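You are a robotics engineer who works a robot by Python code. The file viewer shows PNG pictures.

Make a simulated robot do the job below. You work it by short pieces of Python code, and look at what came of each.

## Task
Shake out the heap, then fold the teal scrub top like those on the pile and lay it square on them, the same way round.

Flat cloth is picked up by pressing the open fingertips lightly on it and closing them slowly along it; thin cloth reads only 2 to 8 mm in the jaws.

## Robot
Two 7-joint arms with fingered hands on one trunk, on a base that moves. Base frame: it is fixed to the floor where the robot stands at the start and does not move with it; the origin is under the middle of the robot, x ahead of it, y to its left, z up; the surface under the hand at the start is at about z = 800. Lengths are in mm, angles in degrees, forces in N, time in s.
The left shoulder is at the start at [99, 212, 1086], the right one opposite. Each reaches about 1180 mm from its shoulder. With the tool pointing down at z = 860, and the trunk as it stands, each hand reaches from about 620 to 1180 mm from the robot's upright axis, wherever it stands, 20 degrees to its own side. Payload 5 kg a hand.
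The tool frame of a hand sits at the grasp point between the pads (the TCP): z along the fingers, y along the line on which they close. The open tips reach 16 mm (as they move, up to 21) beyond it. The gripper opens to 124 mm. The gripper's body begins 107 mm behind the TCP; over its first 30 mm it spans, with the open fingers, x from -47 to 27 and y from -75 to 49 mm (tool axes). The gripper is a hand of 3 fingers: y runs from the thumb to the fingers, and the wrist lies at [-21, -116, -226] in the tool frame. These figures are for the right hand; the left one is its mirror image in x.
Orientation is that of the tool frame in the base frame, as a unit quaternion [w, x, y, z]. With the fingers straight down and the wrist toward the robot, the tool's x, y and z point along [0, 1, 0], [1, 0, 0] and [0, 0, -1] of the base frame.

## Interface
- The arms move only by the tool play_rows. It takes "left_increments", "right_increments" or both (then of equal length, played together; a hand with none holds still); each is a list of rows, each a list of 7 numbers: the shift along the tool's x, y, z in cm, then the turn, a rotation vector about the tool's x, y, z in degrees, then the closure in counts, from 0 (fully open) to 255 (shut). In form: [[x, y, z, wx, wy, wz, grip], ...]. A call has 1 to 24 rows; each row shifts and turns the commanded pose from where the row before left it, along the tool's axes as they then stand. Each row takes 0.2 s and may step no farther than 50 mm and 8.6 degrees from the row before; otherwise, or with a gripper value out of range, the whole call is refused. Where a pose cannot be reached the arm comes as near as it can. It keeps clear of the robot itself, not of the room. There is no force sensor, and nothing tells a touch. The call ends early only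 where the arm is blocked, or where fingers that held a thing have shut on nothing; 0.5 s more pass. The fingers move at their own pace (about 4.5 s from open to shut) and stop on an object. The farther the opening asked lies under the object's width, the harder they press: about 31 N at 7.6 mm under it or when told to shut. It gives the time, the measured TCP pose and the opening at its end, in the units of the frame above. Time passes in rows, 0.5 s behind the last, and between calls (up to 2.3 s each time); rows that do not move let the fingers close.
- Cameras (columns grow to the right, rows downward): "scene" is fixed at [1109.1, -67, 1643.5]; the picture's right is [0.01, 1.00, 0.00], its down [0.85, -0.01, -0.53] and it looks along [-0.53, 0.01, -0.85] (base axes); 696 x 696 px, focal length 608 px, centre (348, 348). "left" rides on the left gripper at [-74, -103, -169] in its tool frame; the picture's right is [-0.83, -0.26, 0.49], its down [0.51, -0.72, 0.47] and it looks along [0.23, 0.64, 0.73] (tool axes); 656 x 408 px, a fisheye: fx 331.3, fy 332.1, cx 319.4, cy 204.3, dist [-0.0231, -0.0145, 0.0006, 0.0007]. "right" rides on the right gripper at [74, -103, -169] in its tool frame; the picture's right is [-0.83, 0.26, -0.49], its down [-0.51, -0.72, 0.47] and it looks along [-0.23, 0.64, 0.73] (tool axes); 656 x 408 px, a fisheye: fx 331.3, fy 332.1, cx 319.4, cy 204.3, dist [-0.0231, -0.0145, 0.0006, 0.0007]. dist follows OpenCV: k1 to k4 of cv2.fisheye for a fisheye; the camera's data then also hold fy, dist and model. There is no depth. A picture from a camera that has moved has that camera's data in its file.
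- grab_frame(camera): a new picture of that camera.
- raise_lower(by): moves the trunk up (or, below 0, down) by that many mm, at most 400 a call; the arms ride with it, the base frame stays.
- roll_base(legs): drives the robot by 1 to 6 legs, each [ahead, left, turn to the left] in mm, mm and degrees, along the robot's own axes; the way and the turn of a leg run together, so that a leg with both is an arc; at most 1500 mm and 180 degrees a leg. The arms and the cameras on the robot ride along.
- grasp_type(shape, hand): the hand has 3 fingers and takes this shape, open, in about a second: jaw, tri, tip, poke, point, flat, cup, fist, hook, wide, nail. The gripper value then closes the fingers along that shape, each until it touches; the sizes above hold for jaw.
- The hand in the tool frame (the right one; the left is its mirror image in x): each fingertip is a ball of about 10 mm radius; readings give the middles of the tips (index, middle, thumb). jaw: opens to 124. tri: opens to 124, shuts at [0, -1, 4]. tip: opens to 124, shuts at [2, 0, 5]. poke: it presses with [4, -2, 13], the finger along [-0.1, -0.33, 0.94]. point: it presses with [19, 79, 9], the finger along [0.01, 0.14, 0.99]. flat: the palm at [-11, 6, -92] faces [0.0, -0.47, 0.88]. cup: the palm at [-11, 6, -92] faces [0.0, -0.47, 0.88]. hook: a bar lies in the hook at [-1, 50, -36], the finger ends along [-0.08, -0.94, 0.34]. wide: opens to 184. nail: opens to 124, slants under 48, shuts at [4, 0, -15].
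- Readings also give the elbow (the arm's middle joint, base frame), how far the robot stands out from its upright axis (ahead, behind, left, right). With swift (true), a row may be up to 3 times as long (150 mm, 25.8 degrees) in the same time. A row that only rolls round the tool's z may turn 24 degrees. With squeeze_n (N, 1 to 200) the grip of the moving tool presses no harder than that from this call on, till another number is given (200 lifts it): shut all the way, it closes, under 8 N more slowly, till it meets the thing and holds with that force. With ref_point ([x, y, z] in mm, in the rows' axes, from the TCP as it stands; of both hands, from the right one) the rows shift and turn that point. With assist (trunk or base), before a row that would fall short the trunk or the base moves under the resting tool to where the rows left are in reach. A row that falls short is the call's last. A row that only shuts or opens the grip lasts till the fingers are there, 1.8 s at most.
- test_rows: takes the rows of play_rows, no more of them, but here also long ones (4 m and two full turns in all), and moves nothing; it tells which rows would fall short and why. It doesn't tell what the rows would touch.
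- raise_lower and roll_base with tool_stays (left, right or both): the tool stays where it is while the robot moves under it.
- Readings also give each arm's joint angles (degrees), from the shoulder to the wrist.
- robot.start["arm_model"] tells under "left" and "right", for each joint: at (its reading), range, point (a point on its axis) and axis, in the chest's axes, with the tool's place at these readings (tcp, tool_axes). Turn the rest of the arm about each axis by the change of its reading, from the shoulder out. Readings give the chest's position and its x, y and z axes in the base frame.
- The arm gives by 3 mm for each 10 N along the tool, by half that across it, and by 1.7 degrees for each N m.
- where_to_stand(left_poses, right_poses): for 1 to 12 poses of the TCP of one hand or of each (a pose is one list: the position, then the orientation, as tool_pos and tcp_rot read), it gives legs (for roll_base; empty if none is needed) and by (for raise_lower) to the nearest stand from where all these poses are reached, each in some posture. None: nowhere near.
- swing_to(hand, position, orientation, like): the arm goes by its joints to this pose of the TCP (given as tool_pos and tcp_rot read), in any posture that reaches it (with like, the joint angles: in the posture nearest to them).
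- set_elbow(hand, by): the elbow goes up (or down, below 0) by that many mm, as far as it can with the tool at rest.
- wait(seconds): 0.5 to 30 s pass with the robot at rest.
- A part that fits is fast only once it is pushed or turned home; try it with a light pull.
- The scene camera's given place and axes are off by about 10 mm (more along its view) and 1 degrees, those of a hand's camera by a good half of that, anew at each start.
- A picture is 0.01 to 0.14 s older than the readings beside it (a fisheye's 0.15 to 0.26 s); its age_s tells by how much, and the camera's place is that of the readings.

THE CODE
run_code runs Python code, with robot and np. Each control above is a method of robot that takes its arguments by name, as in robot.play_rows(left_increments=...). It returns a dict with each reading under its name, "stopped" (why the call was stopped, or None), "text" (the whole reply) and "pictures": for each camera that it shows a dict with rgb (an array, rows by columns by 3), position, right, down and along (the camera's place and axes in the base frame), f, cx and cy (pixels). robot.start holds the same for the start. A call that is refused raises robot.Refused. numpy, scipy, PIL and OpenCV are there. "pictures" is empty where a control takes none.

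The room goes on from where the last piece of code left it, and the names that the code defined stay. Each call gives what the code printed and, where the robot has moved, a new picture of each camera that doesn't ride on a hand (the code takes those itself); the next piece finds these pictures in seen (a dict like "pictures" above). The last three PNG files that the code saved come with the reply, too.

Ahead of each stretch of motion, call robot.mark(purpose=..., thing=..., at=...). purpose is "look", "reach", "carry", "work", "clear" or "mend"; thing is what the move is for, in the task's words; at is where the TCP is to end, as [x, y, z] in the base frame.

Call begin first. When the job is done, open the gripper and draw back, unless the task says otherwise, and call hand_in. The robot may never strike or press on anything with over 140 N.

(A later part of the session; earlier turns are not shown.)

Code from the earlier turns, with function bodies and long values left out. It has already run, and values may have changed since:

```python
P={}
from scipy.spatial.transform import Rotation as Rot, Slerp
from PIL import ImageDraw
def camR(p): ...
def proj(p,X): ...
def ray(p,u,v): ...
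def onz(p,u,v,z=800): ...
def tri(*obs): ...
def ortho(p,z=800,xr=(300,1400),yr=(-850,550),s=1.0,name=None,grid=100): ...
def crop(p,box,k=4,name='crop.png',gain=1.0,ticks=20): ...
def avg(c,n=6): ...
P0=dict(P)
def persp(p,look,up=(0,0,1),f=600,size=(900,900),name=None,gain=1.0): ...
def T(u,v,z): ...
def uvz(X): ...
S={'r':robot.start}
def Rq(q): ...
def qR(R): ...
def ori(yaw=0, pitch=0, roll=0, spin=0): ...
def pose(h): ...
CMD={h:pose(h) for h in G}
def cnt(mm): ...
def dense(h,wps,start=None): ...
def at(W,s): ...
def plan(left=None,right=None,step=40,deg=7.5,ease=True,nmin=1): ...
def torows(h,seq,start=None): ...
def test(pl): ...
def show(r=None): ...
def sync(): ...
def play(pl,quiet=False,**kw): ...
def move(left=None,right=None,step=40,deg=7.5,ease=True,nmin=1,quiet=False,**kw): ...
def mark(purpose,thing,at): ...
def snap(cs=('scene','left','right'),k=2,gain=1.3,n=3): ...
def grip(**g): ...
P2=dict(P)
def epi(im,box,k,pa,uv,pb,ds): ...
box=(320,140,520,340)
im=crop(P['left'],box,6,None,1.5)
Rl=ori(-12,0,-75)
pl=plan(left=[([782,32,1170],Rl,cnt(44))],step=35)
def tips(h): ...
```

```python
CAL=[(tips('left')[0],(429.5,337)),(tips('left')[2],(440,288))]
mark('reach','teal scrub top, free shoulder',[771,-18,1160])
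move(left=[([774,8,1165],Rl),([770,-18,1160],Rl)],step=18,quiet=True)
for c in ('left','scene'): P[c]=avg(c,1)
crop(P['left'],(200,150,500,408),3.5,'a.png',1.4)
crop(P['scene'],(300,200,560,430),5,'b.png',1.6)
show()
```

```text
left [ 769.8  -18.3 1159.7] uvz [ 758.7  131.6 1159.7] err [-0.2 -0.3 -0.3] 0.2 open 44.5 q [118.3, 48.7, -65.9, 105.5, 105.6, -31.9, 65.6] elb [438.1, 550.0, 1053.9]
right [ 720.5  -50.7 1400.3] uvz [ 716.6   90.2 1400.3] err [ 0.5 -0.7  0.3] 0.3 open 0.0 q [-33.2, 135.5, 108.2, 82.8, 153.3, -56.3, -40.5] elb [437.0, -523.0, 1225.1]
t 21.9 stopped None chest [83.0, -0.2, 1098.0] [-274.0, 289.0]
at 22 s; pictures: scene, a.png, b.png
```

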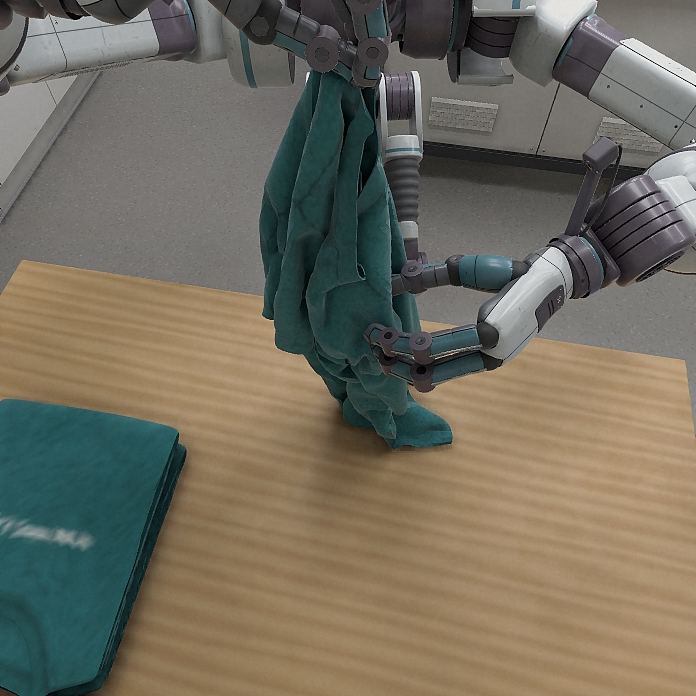

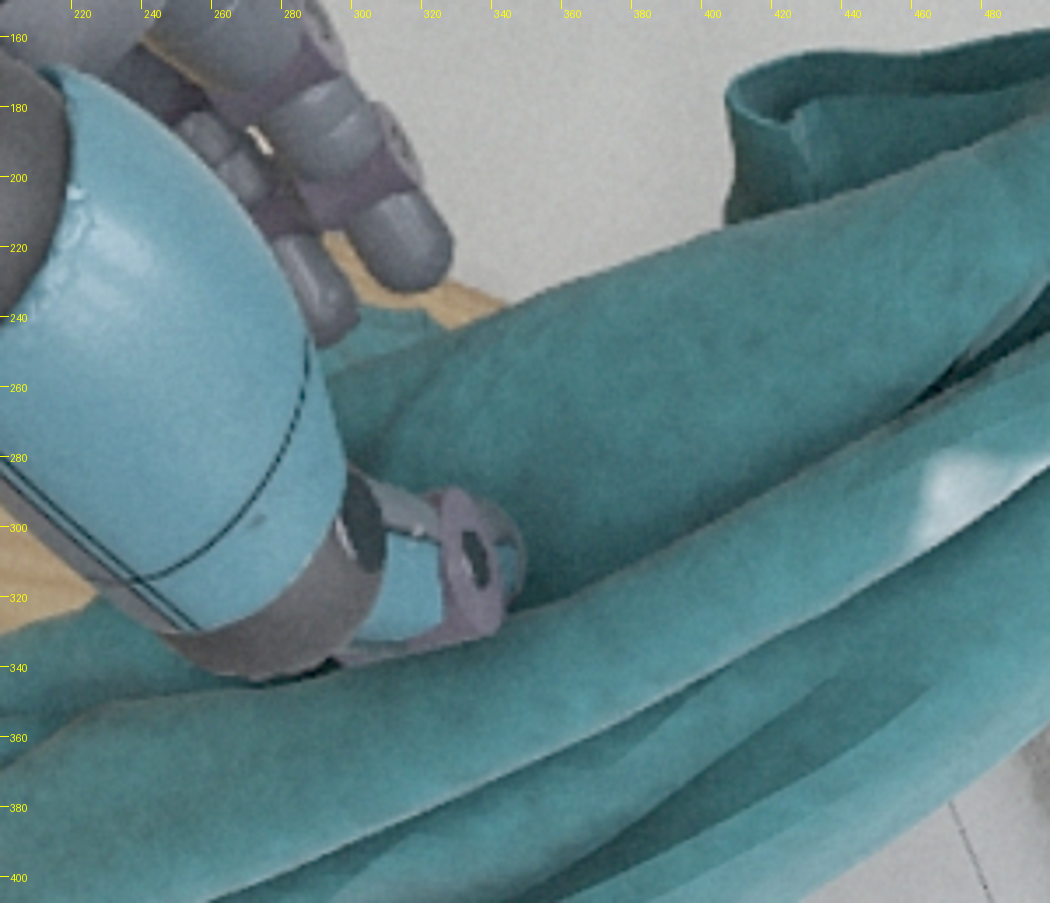

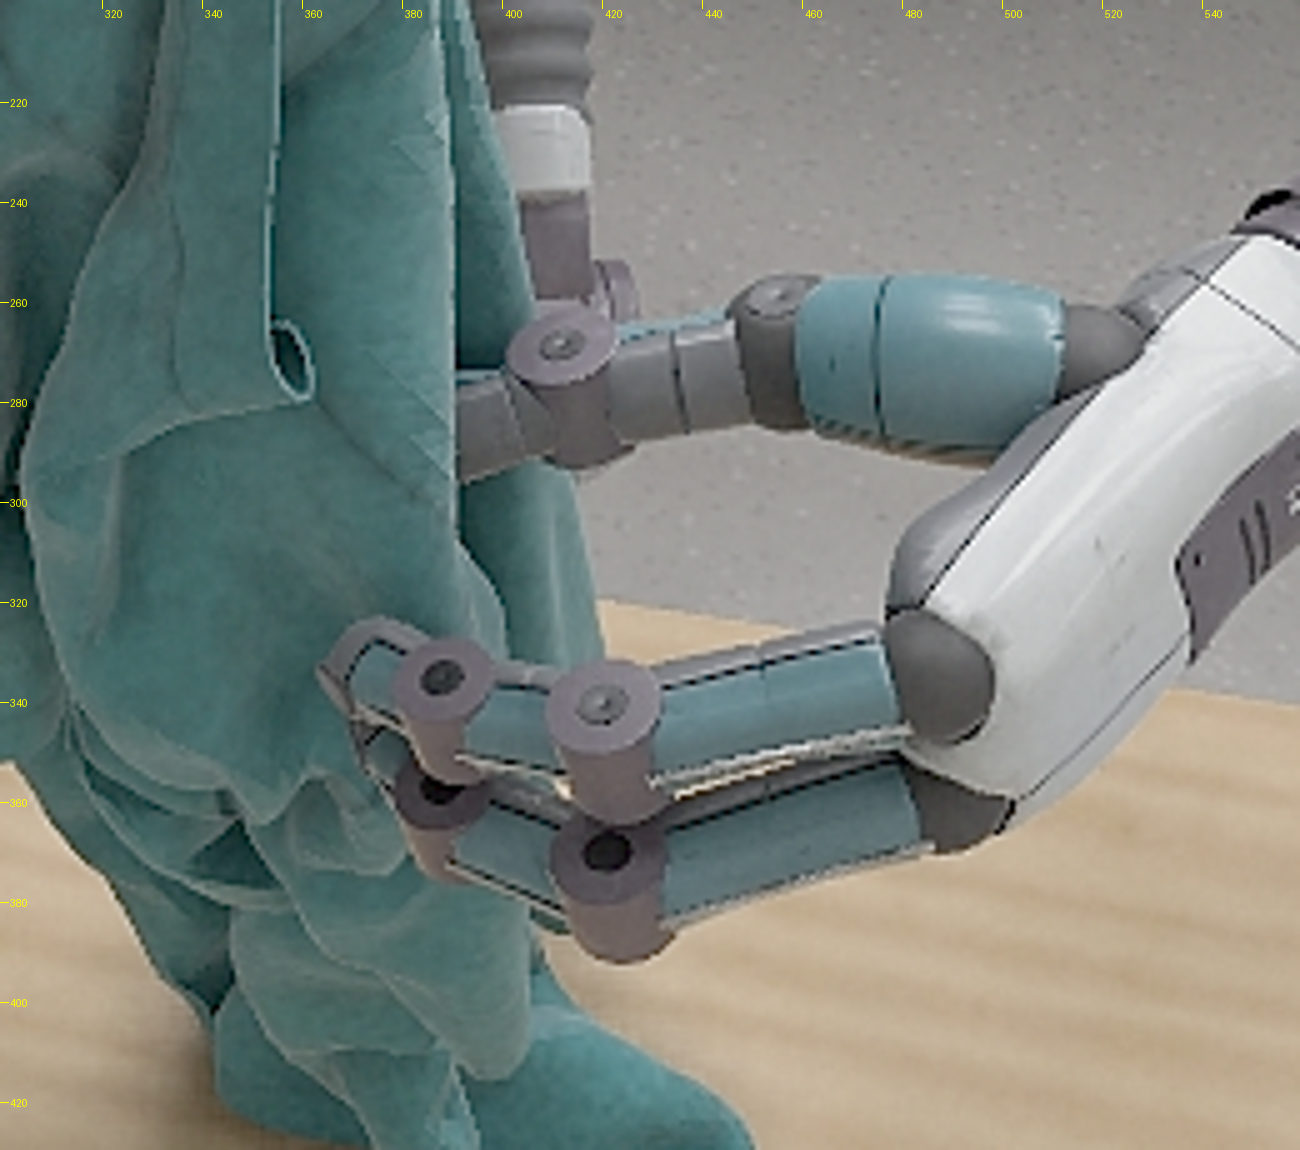

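```python
move(left=[([760,-20,1160],Rl,cnt(54)),([756,-34,1160],ori(-18,0,-75),cnt(54))],step=10,quiet=True)
for c in ('left','scene'): P[c]=avg(c,1)
crop(P['left'],(200,150,500,408),3.5,'a.png',1.4)
crop(P['scene'],(300,200,560,430),5,'b.png',1.6)
show()
```

```text
left [ 756.   -33.9 1160.1] uvz [ 748.2  113.6 1160.1] err [-0.   0.1  0.1] 0.2 open 52.6 q [115.9, 45.9, -62.4, 103.6, 112.3, -36.1, 57.3] elb [452.1, 532.9, 1039.1]
right [ 720.1  -50.4 1400.5] uvz [ 716.2   90.4 1400.5] err [ 0.1 -0.4  0.5] 0.3 open 0.0 q [-33.2, 135.5, 108.2, 82.8, 153.3, -56.3, -40.5] elb [437.0, -523.0, 1225.1]
t 24.0 stopped None chest [82.7, -0.0, 1098.0] [-274.0, 289.0]
at 24 s; pictures: scene, a.png, b.png
```

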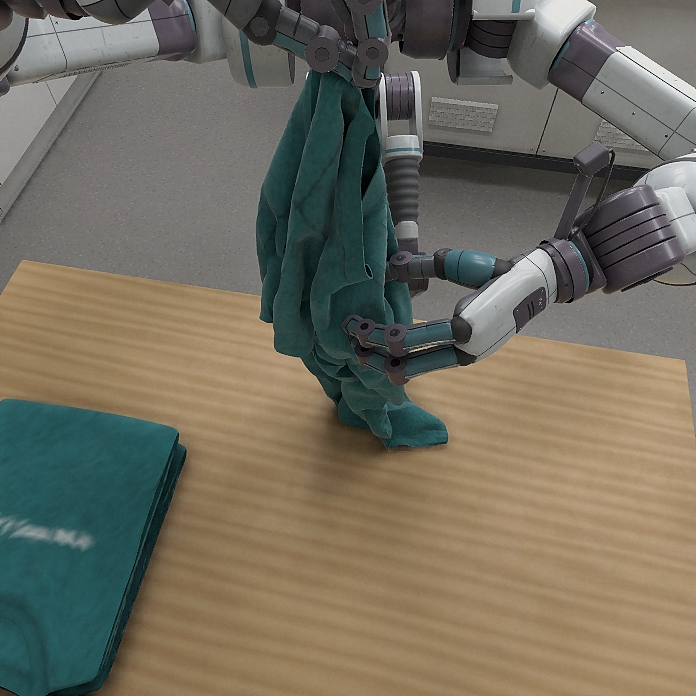

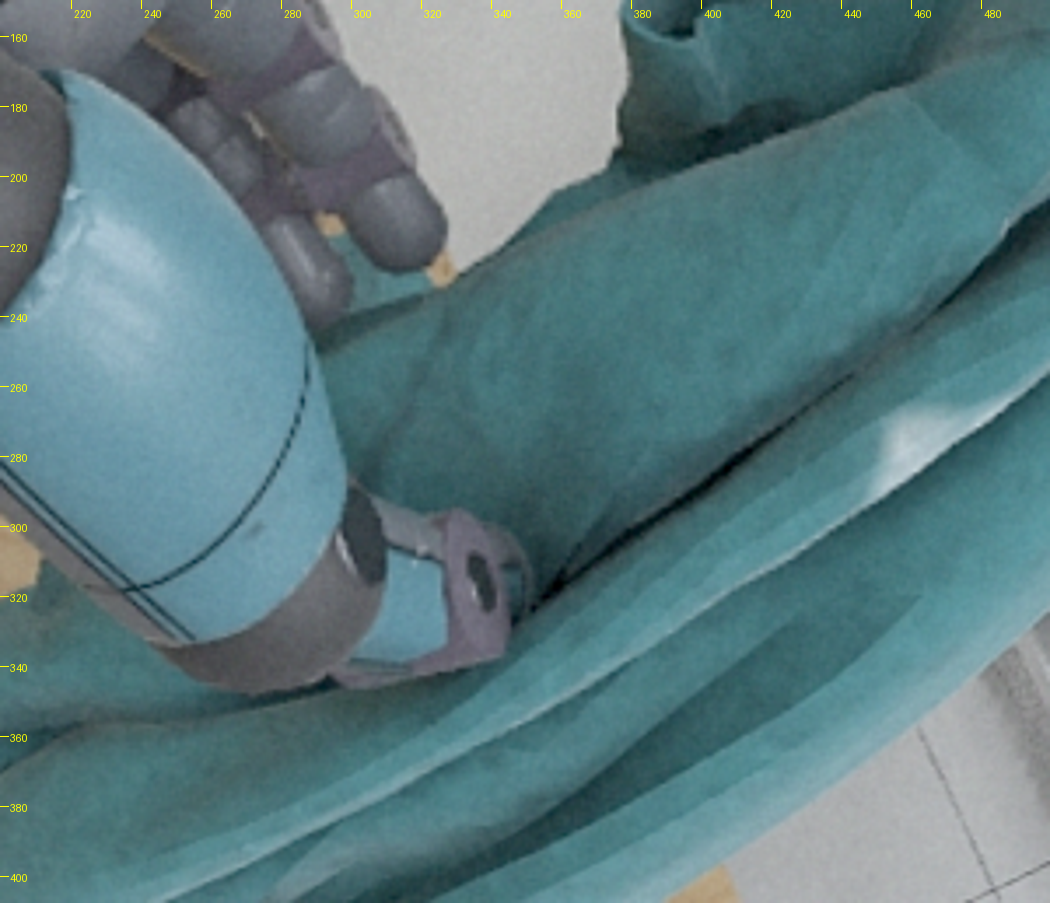

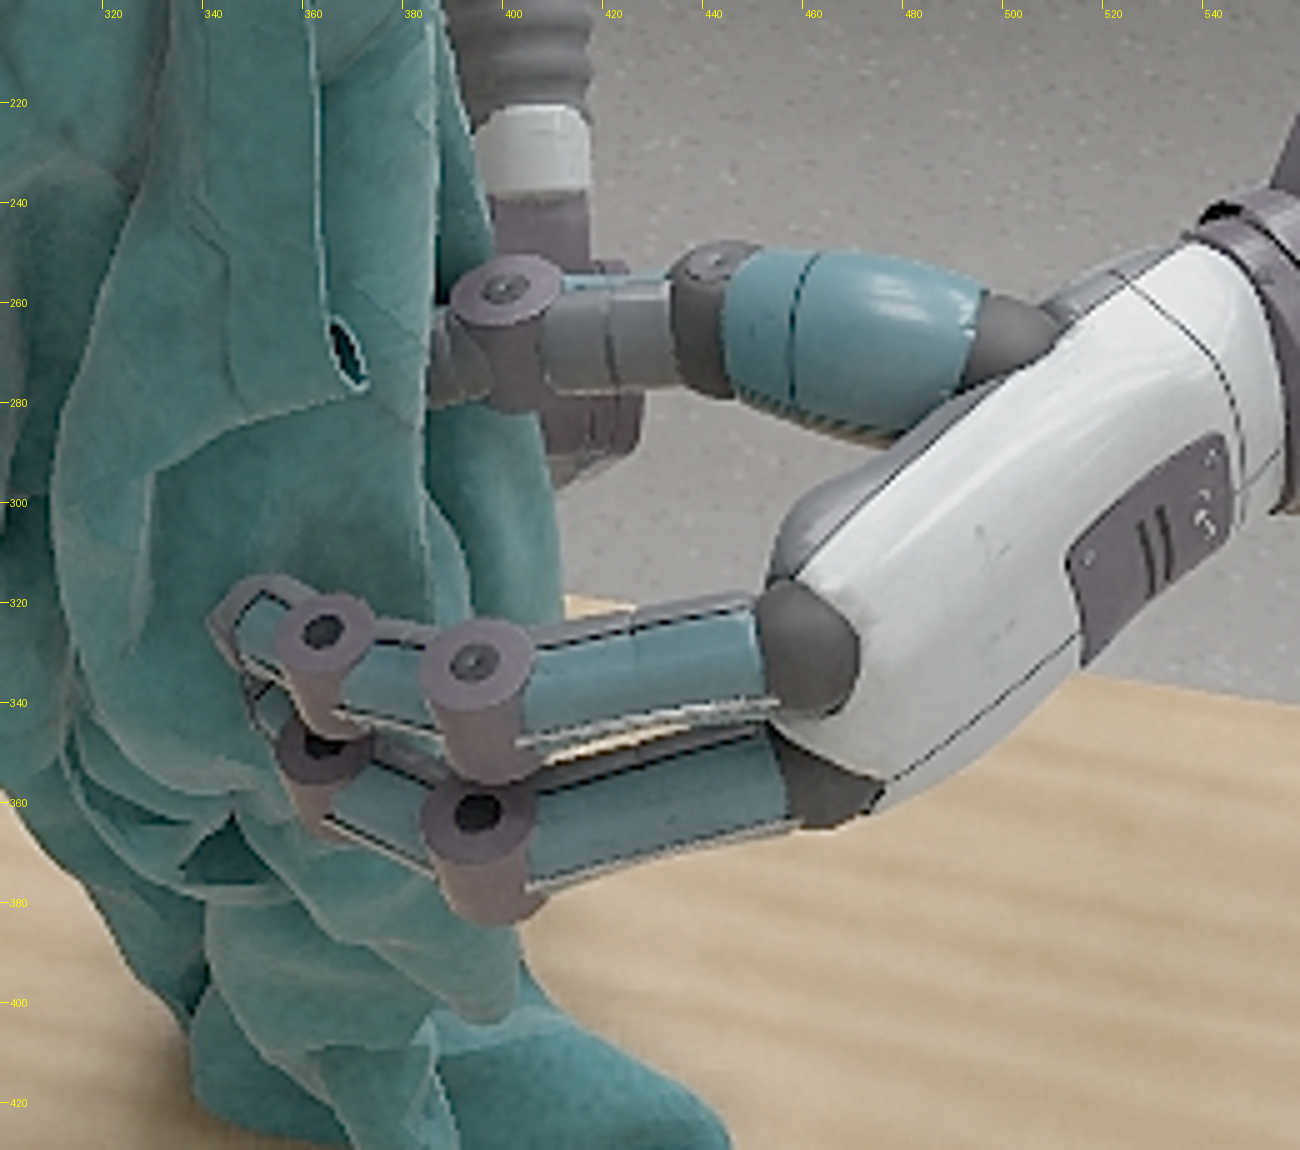

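```python
mark('work','teal scrub top, pinch the shoulder',CMD['left'][0])
grip(left=255)
for c in ('left','scene'): P[c]=avg(c,1)
crop(P['left'],(200,150,500,408),3.5,'a.png',1.4)
crop(P['scene'],(260,60,520,430),3.6,'b.png',1.6)
print(S['r']['left_fingertips'])
```

```text
left [ 756.1  -34.  1160. ] uvz [ 748.3  113.5 1160. ] err [ 0.1 -0.   0. ] 0.1 open 0.0 q [115.9, 46.0, -62.4, 103.7, 112.2, -36.1, 57.4] elb [451.9, 534.1, 1039.9]
right [ 720.5  -50.5 1400.2] uvz [ 716.6   90.4 1400.2] err [ 0.5 -0.5  0.2] 0.3 open 0.0 q [-33.2, 135.5, 108.2, 82.8, 153.3, -56.3, -40.5] elb [437.0, -523.0, 1225.1]
t 27.5 stopped None chest [83.0, -0.1, 1098.0] [-274.0, 289.0]
[[-9.7, 6.4, 6.1], [18.1, 5.4, 6.0], [-0.2, -13.1, 4.5]]
at 28 s; pictures: scene, a.png, b.png
```

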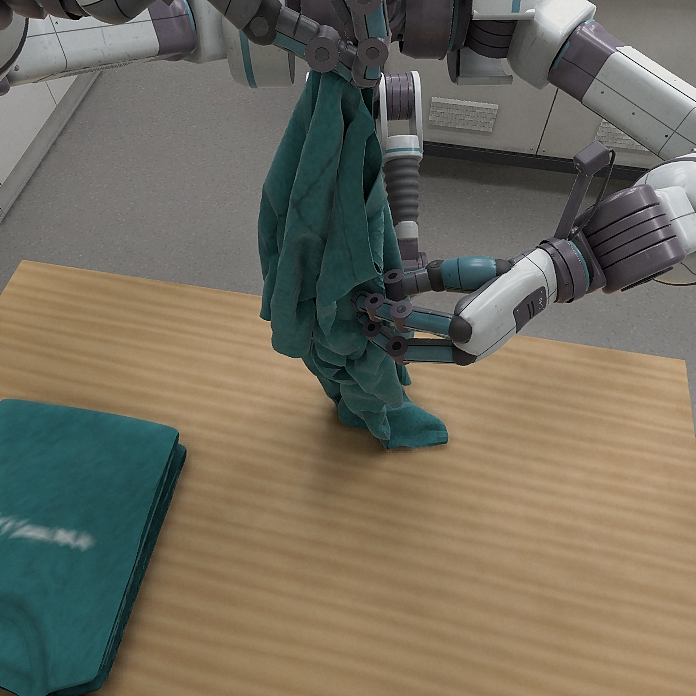

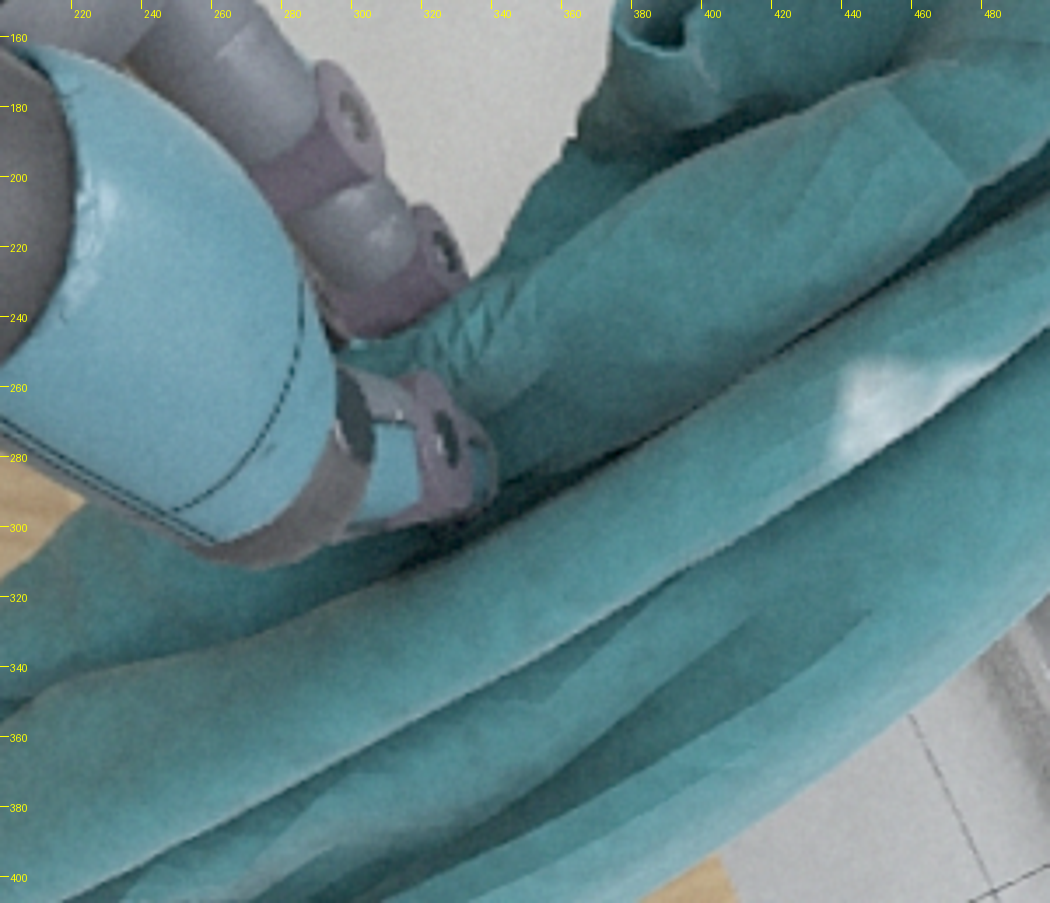

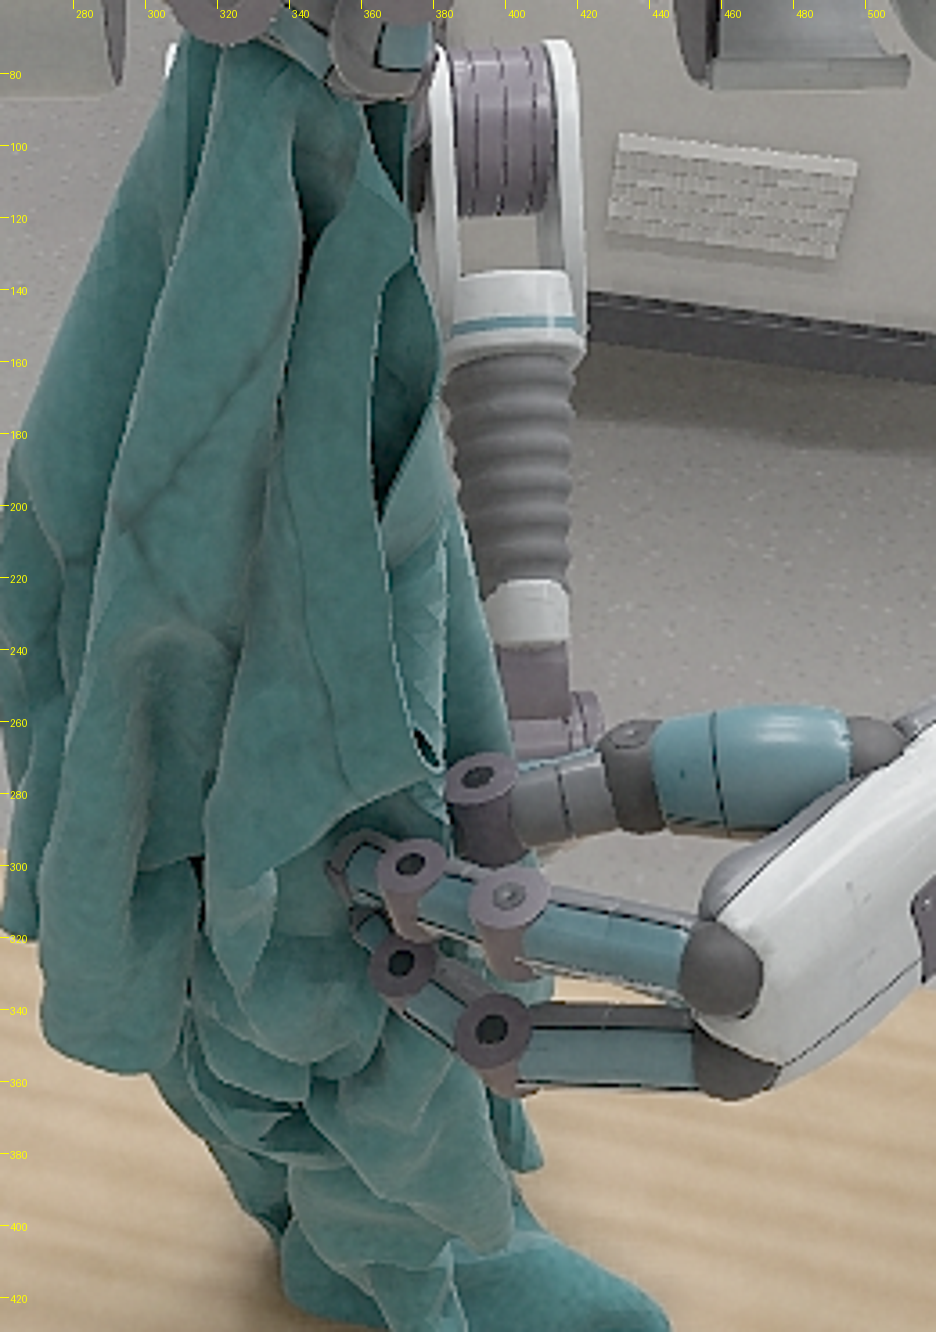

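```python
pl=plan(left=[([745,100,1270],ori(-12,10,-55)),([730,125,1440],ori(-10,30,-30)),([720,65,1560],ori(-10,45,-15))],
        right=[([720,-85,1400],ori(75,40,5)),([718,-100,1395],ori(60,35,15)),([715,-55,1365],ori(45,25,35))],step=38)
test(pl)
mark('work','teal scrub top, hang it from the shoulder',[720,65,1560])
play(pl)
for c in P: P[c]=avg(c,1)
crop(P['left'],(0,0,656,408),2,'a.png',1.4,50)
crop(P['right'],(0,0,656,408),2,'b.png',1.4,50)
crop(P['scene'],(200,0,620,480),2.8,'c.png',1.6)
```

```text
every row is in reach
left fingertips at the last pose, as now bent (base frame): [[728.0, 56.0, 1563.0], [731.0, 82.0, 1554.0], [714.0, 64.0, 1547.0]]
right fingertips at the last pose, as now bent (base frame): [[711.0, -45.0, 1368.0], [724.0, -61.0, 1354.0], [711.0, -58.0, 1359.0]]
left [ 720.6   65.  1559.5] uvz [ 694.3  203.7 1559.5] err [ 0.6 -0.  -0.5] 0.2 open 0.0 q [155.4, 33.1, -53.8, 95.4, 56.6, -85.4, 59.9] elb [452.1, 448.9, 1308.2]
right [ 715.3  -54.9 1365.6] uvz [ 712.3   85.1 1365.6] err [0.3 0.1 0.6] 0.1 open 0.0 q [-13.0, 130.3, 82.7, 94.2, 136.4, -46.0, 20.9] elb [356.9, -554.0, 1303.0]
t 31.1 stopped None chest [82.8, 0.1, 1098.0] [-274.0, 289.0]
at 31 s; pictures: scene, a.png, b.png, c.png
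```

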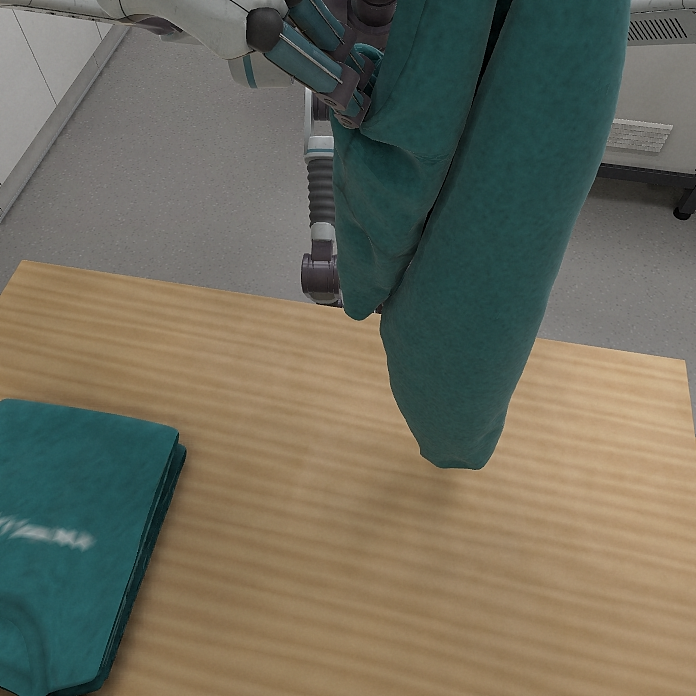

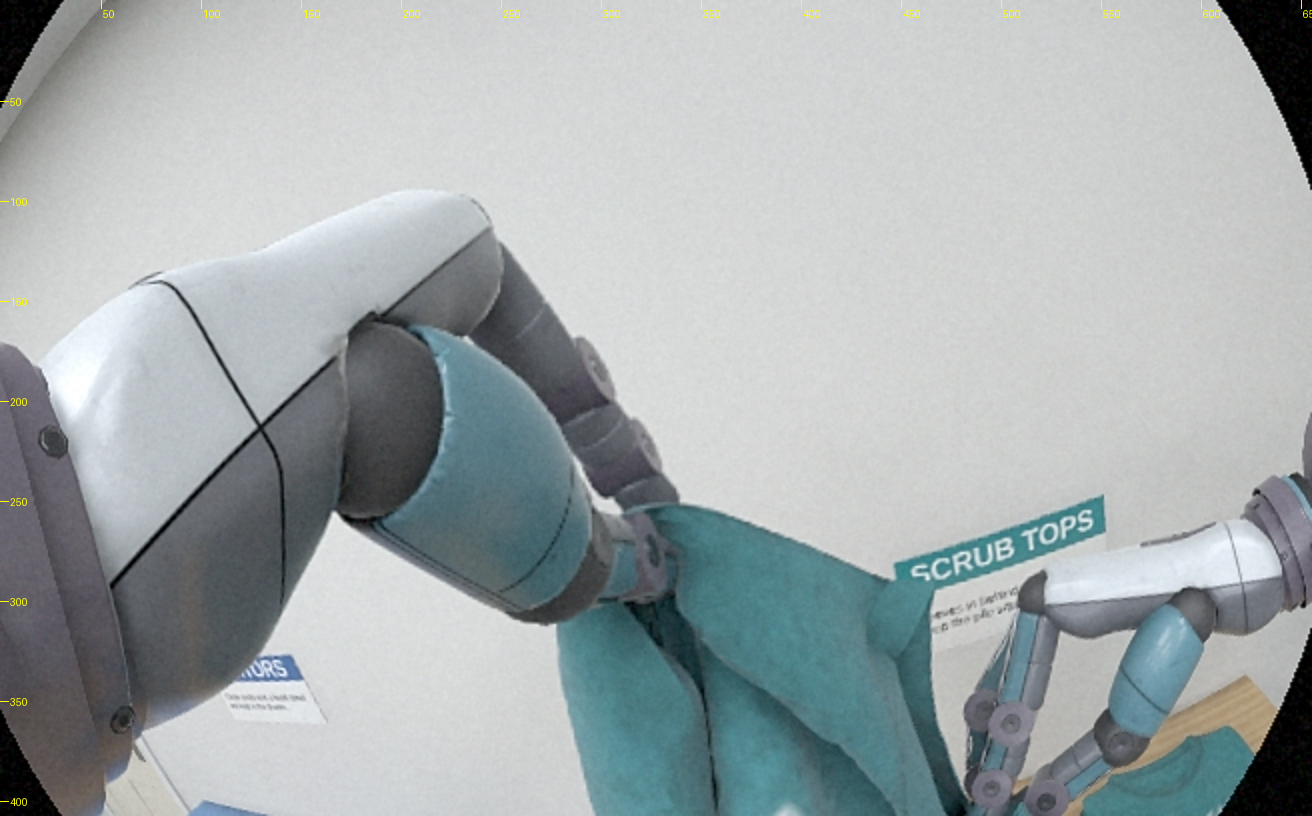

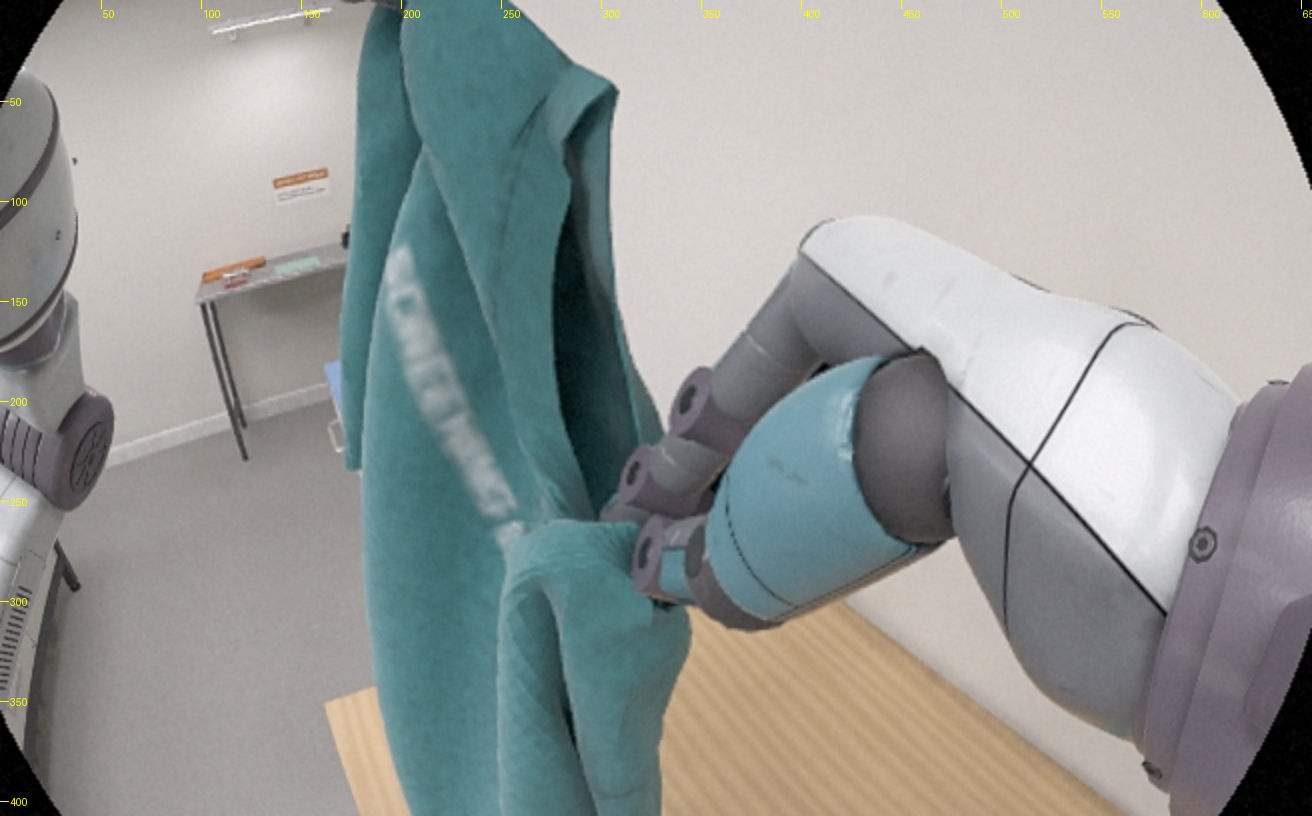

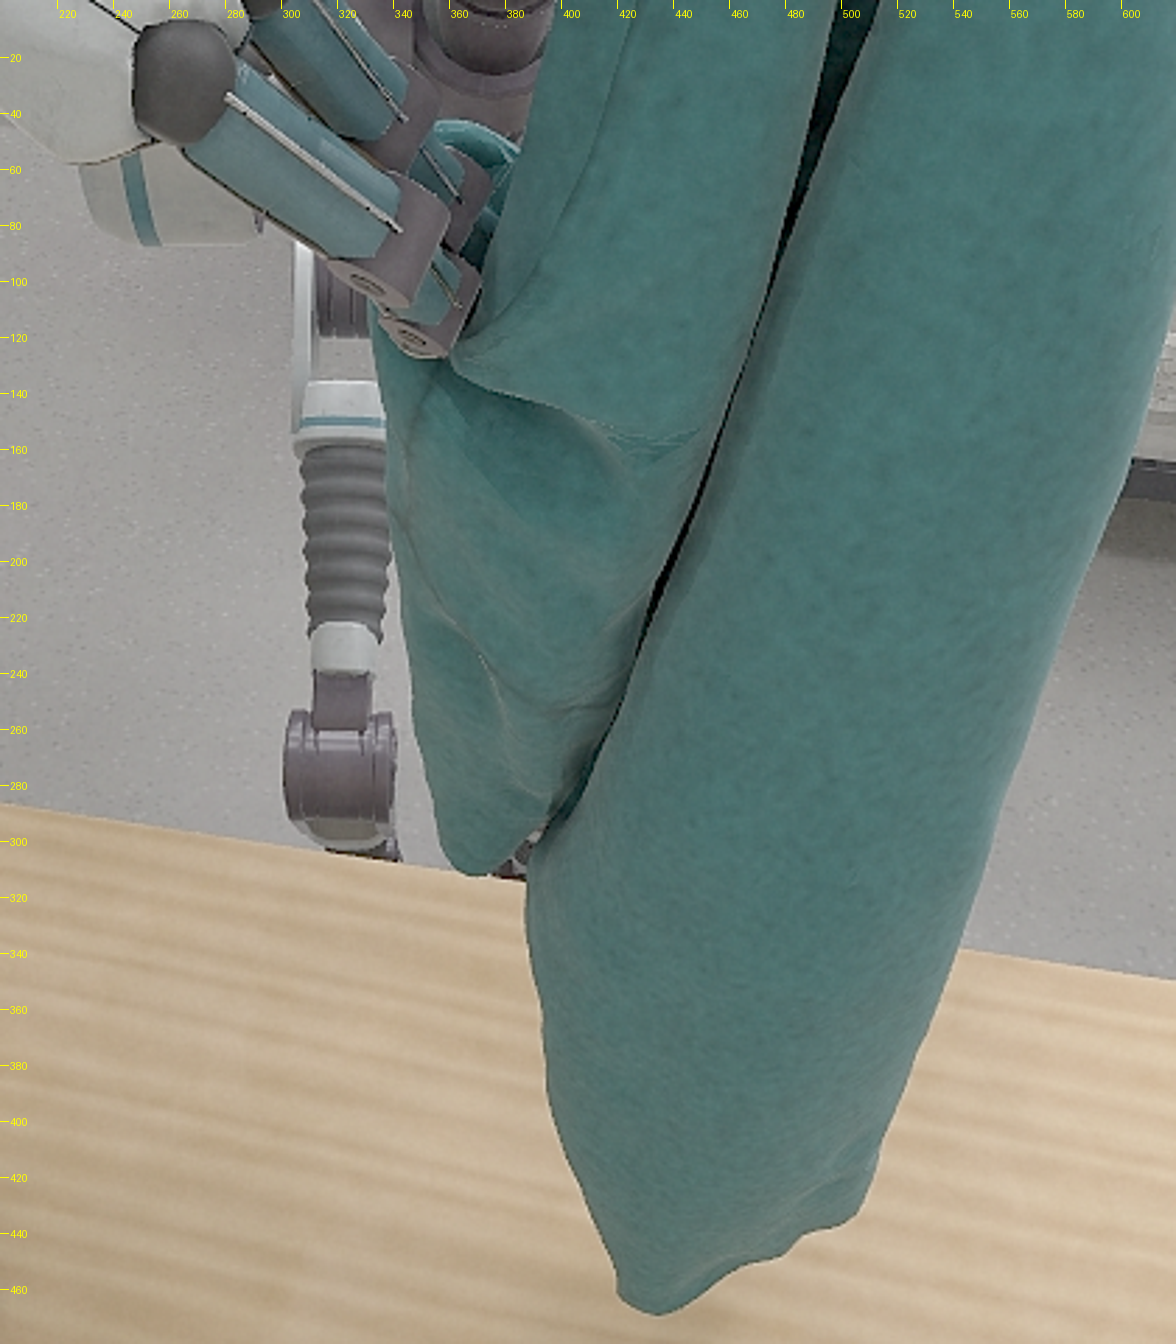

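```python
mark('clear','teal scrub top, let go of the collar',CMD['right'][0])
grip(right=cnt(45))
Rr=ori(5,0,75)
pl=plan(right=[([705,-105,1370],ori(35,20,45),cnt(50)),([715,-125,1260],Rr,cnt(50))],step=35)
test(pl)
mark('reach','teal scrub top, right shoulder',[715,-125,1260])
play(pl)
for c in P: P[c]=avg(c,1)
for c in P: P[c]=avg(c,1)
crop(P['right'],(0,0,656,408),2,'b.png',1.4,50)
crop(P['scene'],(200,0,620,480),2.8,'c.png',1.6)
```

```text
left [ 720.9   65.  1559.3] uvz [ 694.5  203.8 1559.3] err [ 0.9 -0.  -0.7] 0.2 open 0.0 q [155.3, 33.2, -53.8, 95.6, 56.5, -85.2, 59.9] elb [452.2, 450.0, 1308.0]
right [ 715.7  -55.2 1365.4] uvz [ 712.8   84.9 1365.4] err [ 0.7 -0.2  0.4] 0.1 open 44.5 q [-13.0, 130.3, 82.6, 94.2, 136.3, -46.0, 20.9] elb [355.9, -554.0, 1302.8]
t 32.7 stopped None chest [83.0, -0.1, 1097.9] [-274.0, 289.0]
every row is in reach
right fingertips at the last pose, as now bent (base frame): [[748.0, -115.0, 1267.0], [747.0, -121.0, 1244.0], [682.0, -124.0, 1259.0]]
left [ 720.8   65.2 1559.3] uvz [ 694.4  204.  1559.3] err [ 0.8  0.2 -0.7] 0.2 open 0.0 q [155.3, 33.2, -53.8, 95.6, 56.5, -85.2, 59.9] elb [452.2, 450.0, 1308.0]
right [ 715.5 -125.4 1260.2] uvz [ 726.2   16.  1260.2] err [ 0.5 -0.4  0.2] 0.1 open 50.5 q [-16.1, 113.9, 70.8, 111.1, 140.8, -24.8, 49.2] elb [284.0, -635.0, 1214.8]
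t 34.9 stopped None chest [83.0, 0.1, 1098.0] [-274.0, 289.0]
at 36 s; pictures: scene, b.png, c.png
```

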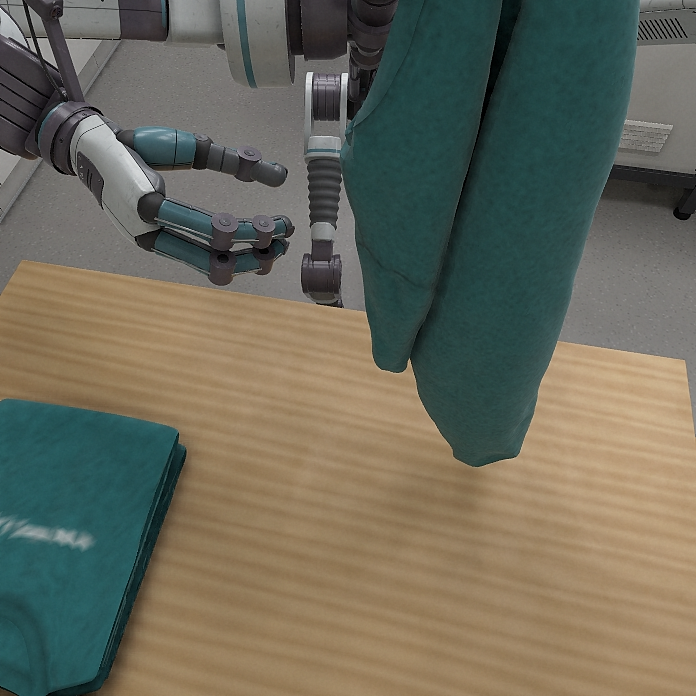

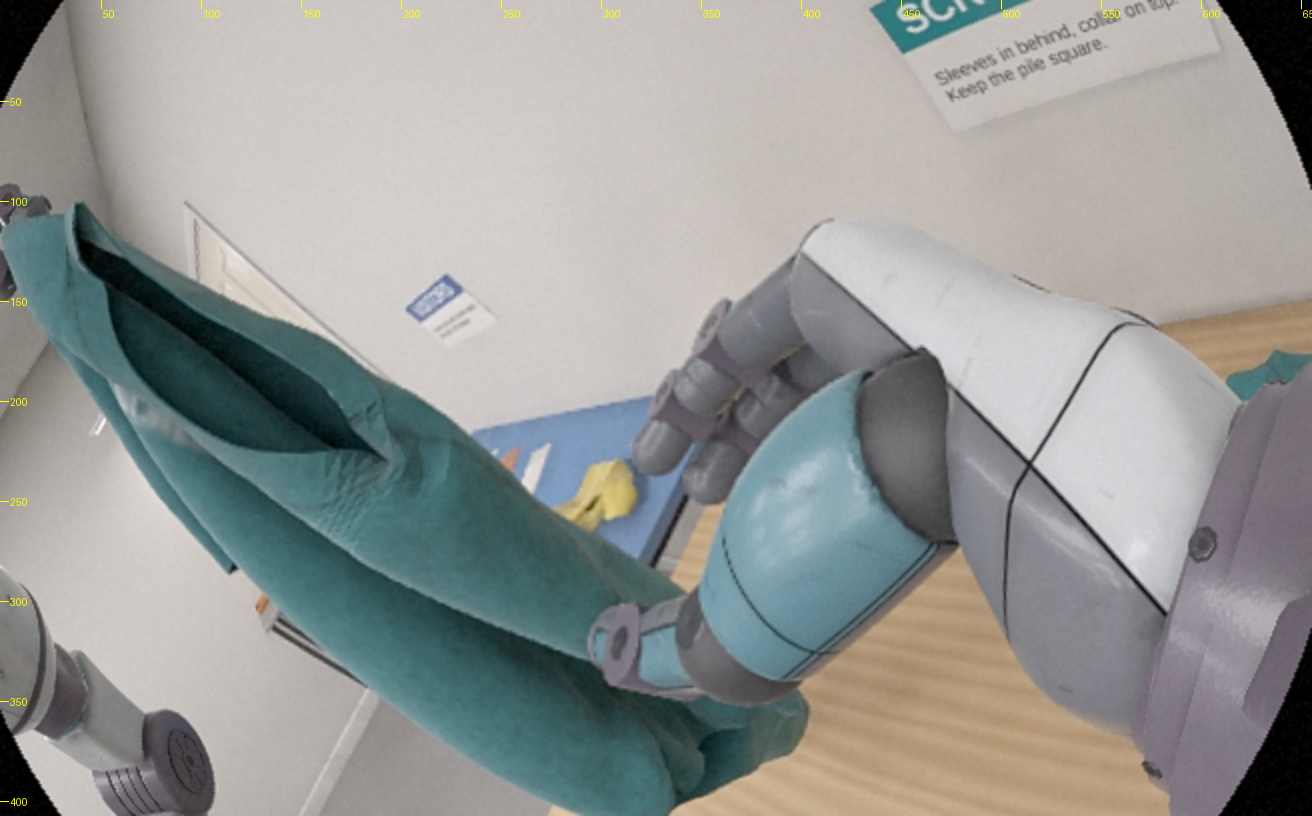

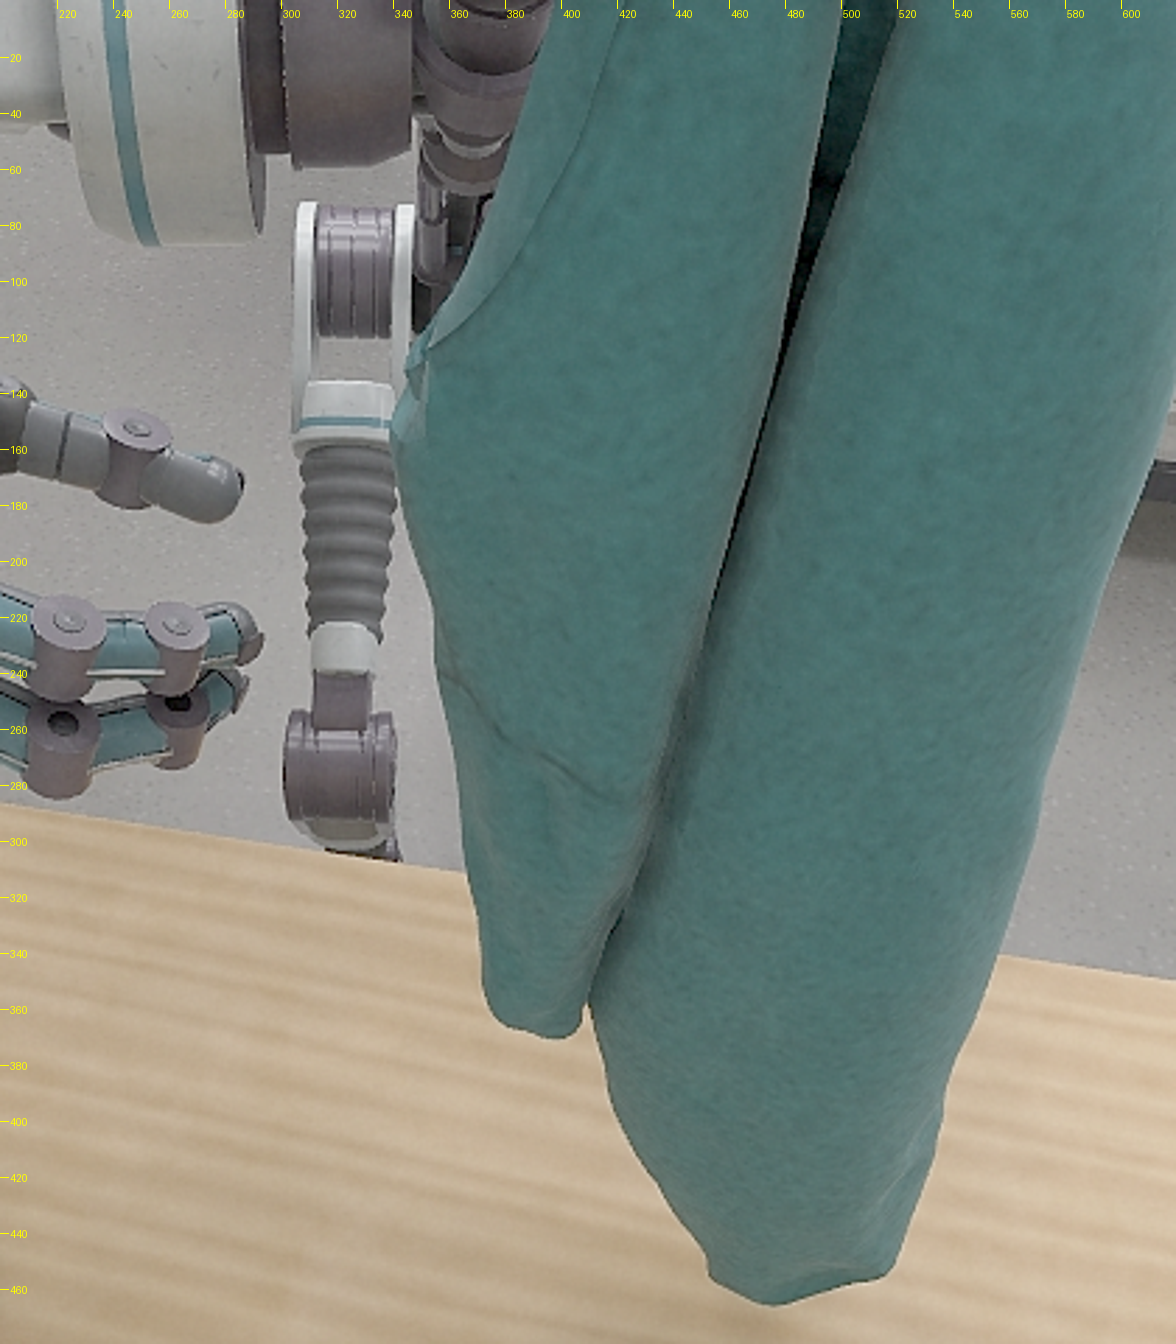

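```python
from scipy.optimize import least_squares
print(tips('right').round(1),proj(P['scene'],tips('right')).round(1))
CAL+= [(tips('right')[2],(276,175)),(tips('right')[0],(283,226))]
SC0={k:np.array(P0['scene'][k],float) for k in ('position','right','down','along')}
def scn(x,p=None):
    q=dict(p or P0['scene']); R=Rot.from_rotvec(np.radians(x[3:6]))
    q['position']=SC0['position']+x[:3]
    for k in ('right','down','along'): q[k]=R.apply(SC0[k])
    return q
# table-level ties from the hand cameras
CAL2=[(np.array([778.2,-144.8,806.6]),None)]
def fit():
    def res(x):
        q=scn(x); return np.r_[np.concatenate([(proj(q,X)-uv)/2. for X,uv in CAL]),x[:3]/10,x[3:]/1.0]
    s=least_squares(res,np.zeros(6)); print(s.x.round(2),(s.fun[:-6]*2).round(1)); return s.x
XS=fit()
_avg=avg
def avg(c,n=2):
    p=_avg(c,n)
    return scn(XS,p) if c=='scene' else p
for c in P: P[c]=avg(c,2)
box=(140,180,400,400)
im=crop(P['right'],box,5,None,1.6); epi(im,box,5,P['scene'],(357,236),P['right'],range(540,660,20)).save('a.png')
crop(P['scene'],(320,100,460,380),5,'b.png',1.7)
print(tri((P['scene'],357,236),(P['right'],301,280)))
print(tri((P['scene'],345,132),(P['right'],193,228)))
```

```text
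[[ 749.  -116.5 1266. ]
 [ 749.8 -123.1 1244.5]
 [ 678.9 -125.8 1259.6]] [[283.2 223.2]
 [277.8 241.4]
 [276.9 171.3]]
[11.06 -1.45 17.29  0.14 -0.29 -0.57] [ 0.2 -0.8  2.2  2.6 -1.  -0.5 -1.2 -1. ]
(array([ 734.2,  -51.5, 1230.9]), [2.7, 2.7])
(array([ 712.8,  -60.5, 1333.9]), [0.0, 0.0])
at 36 s; pictures: a.png, b.png
```

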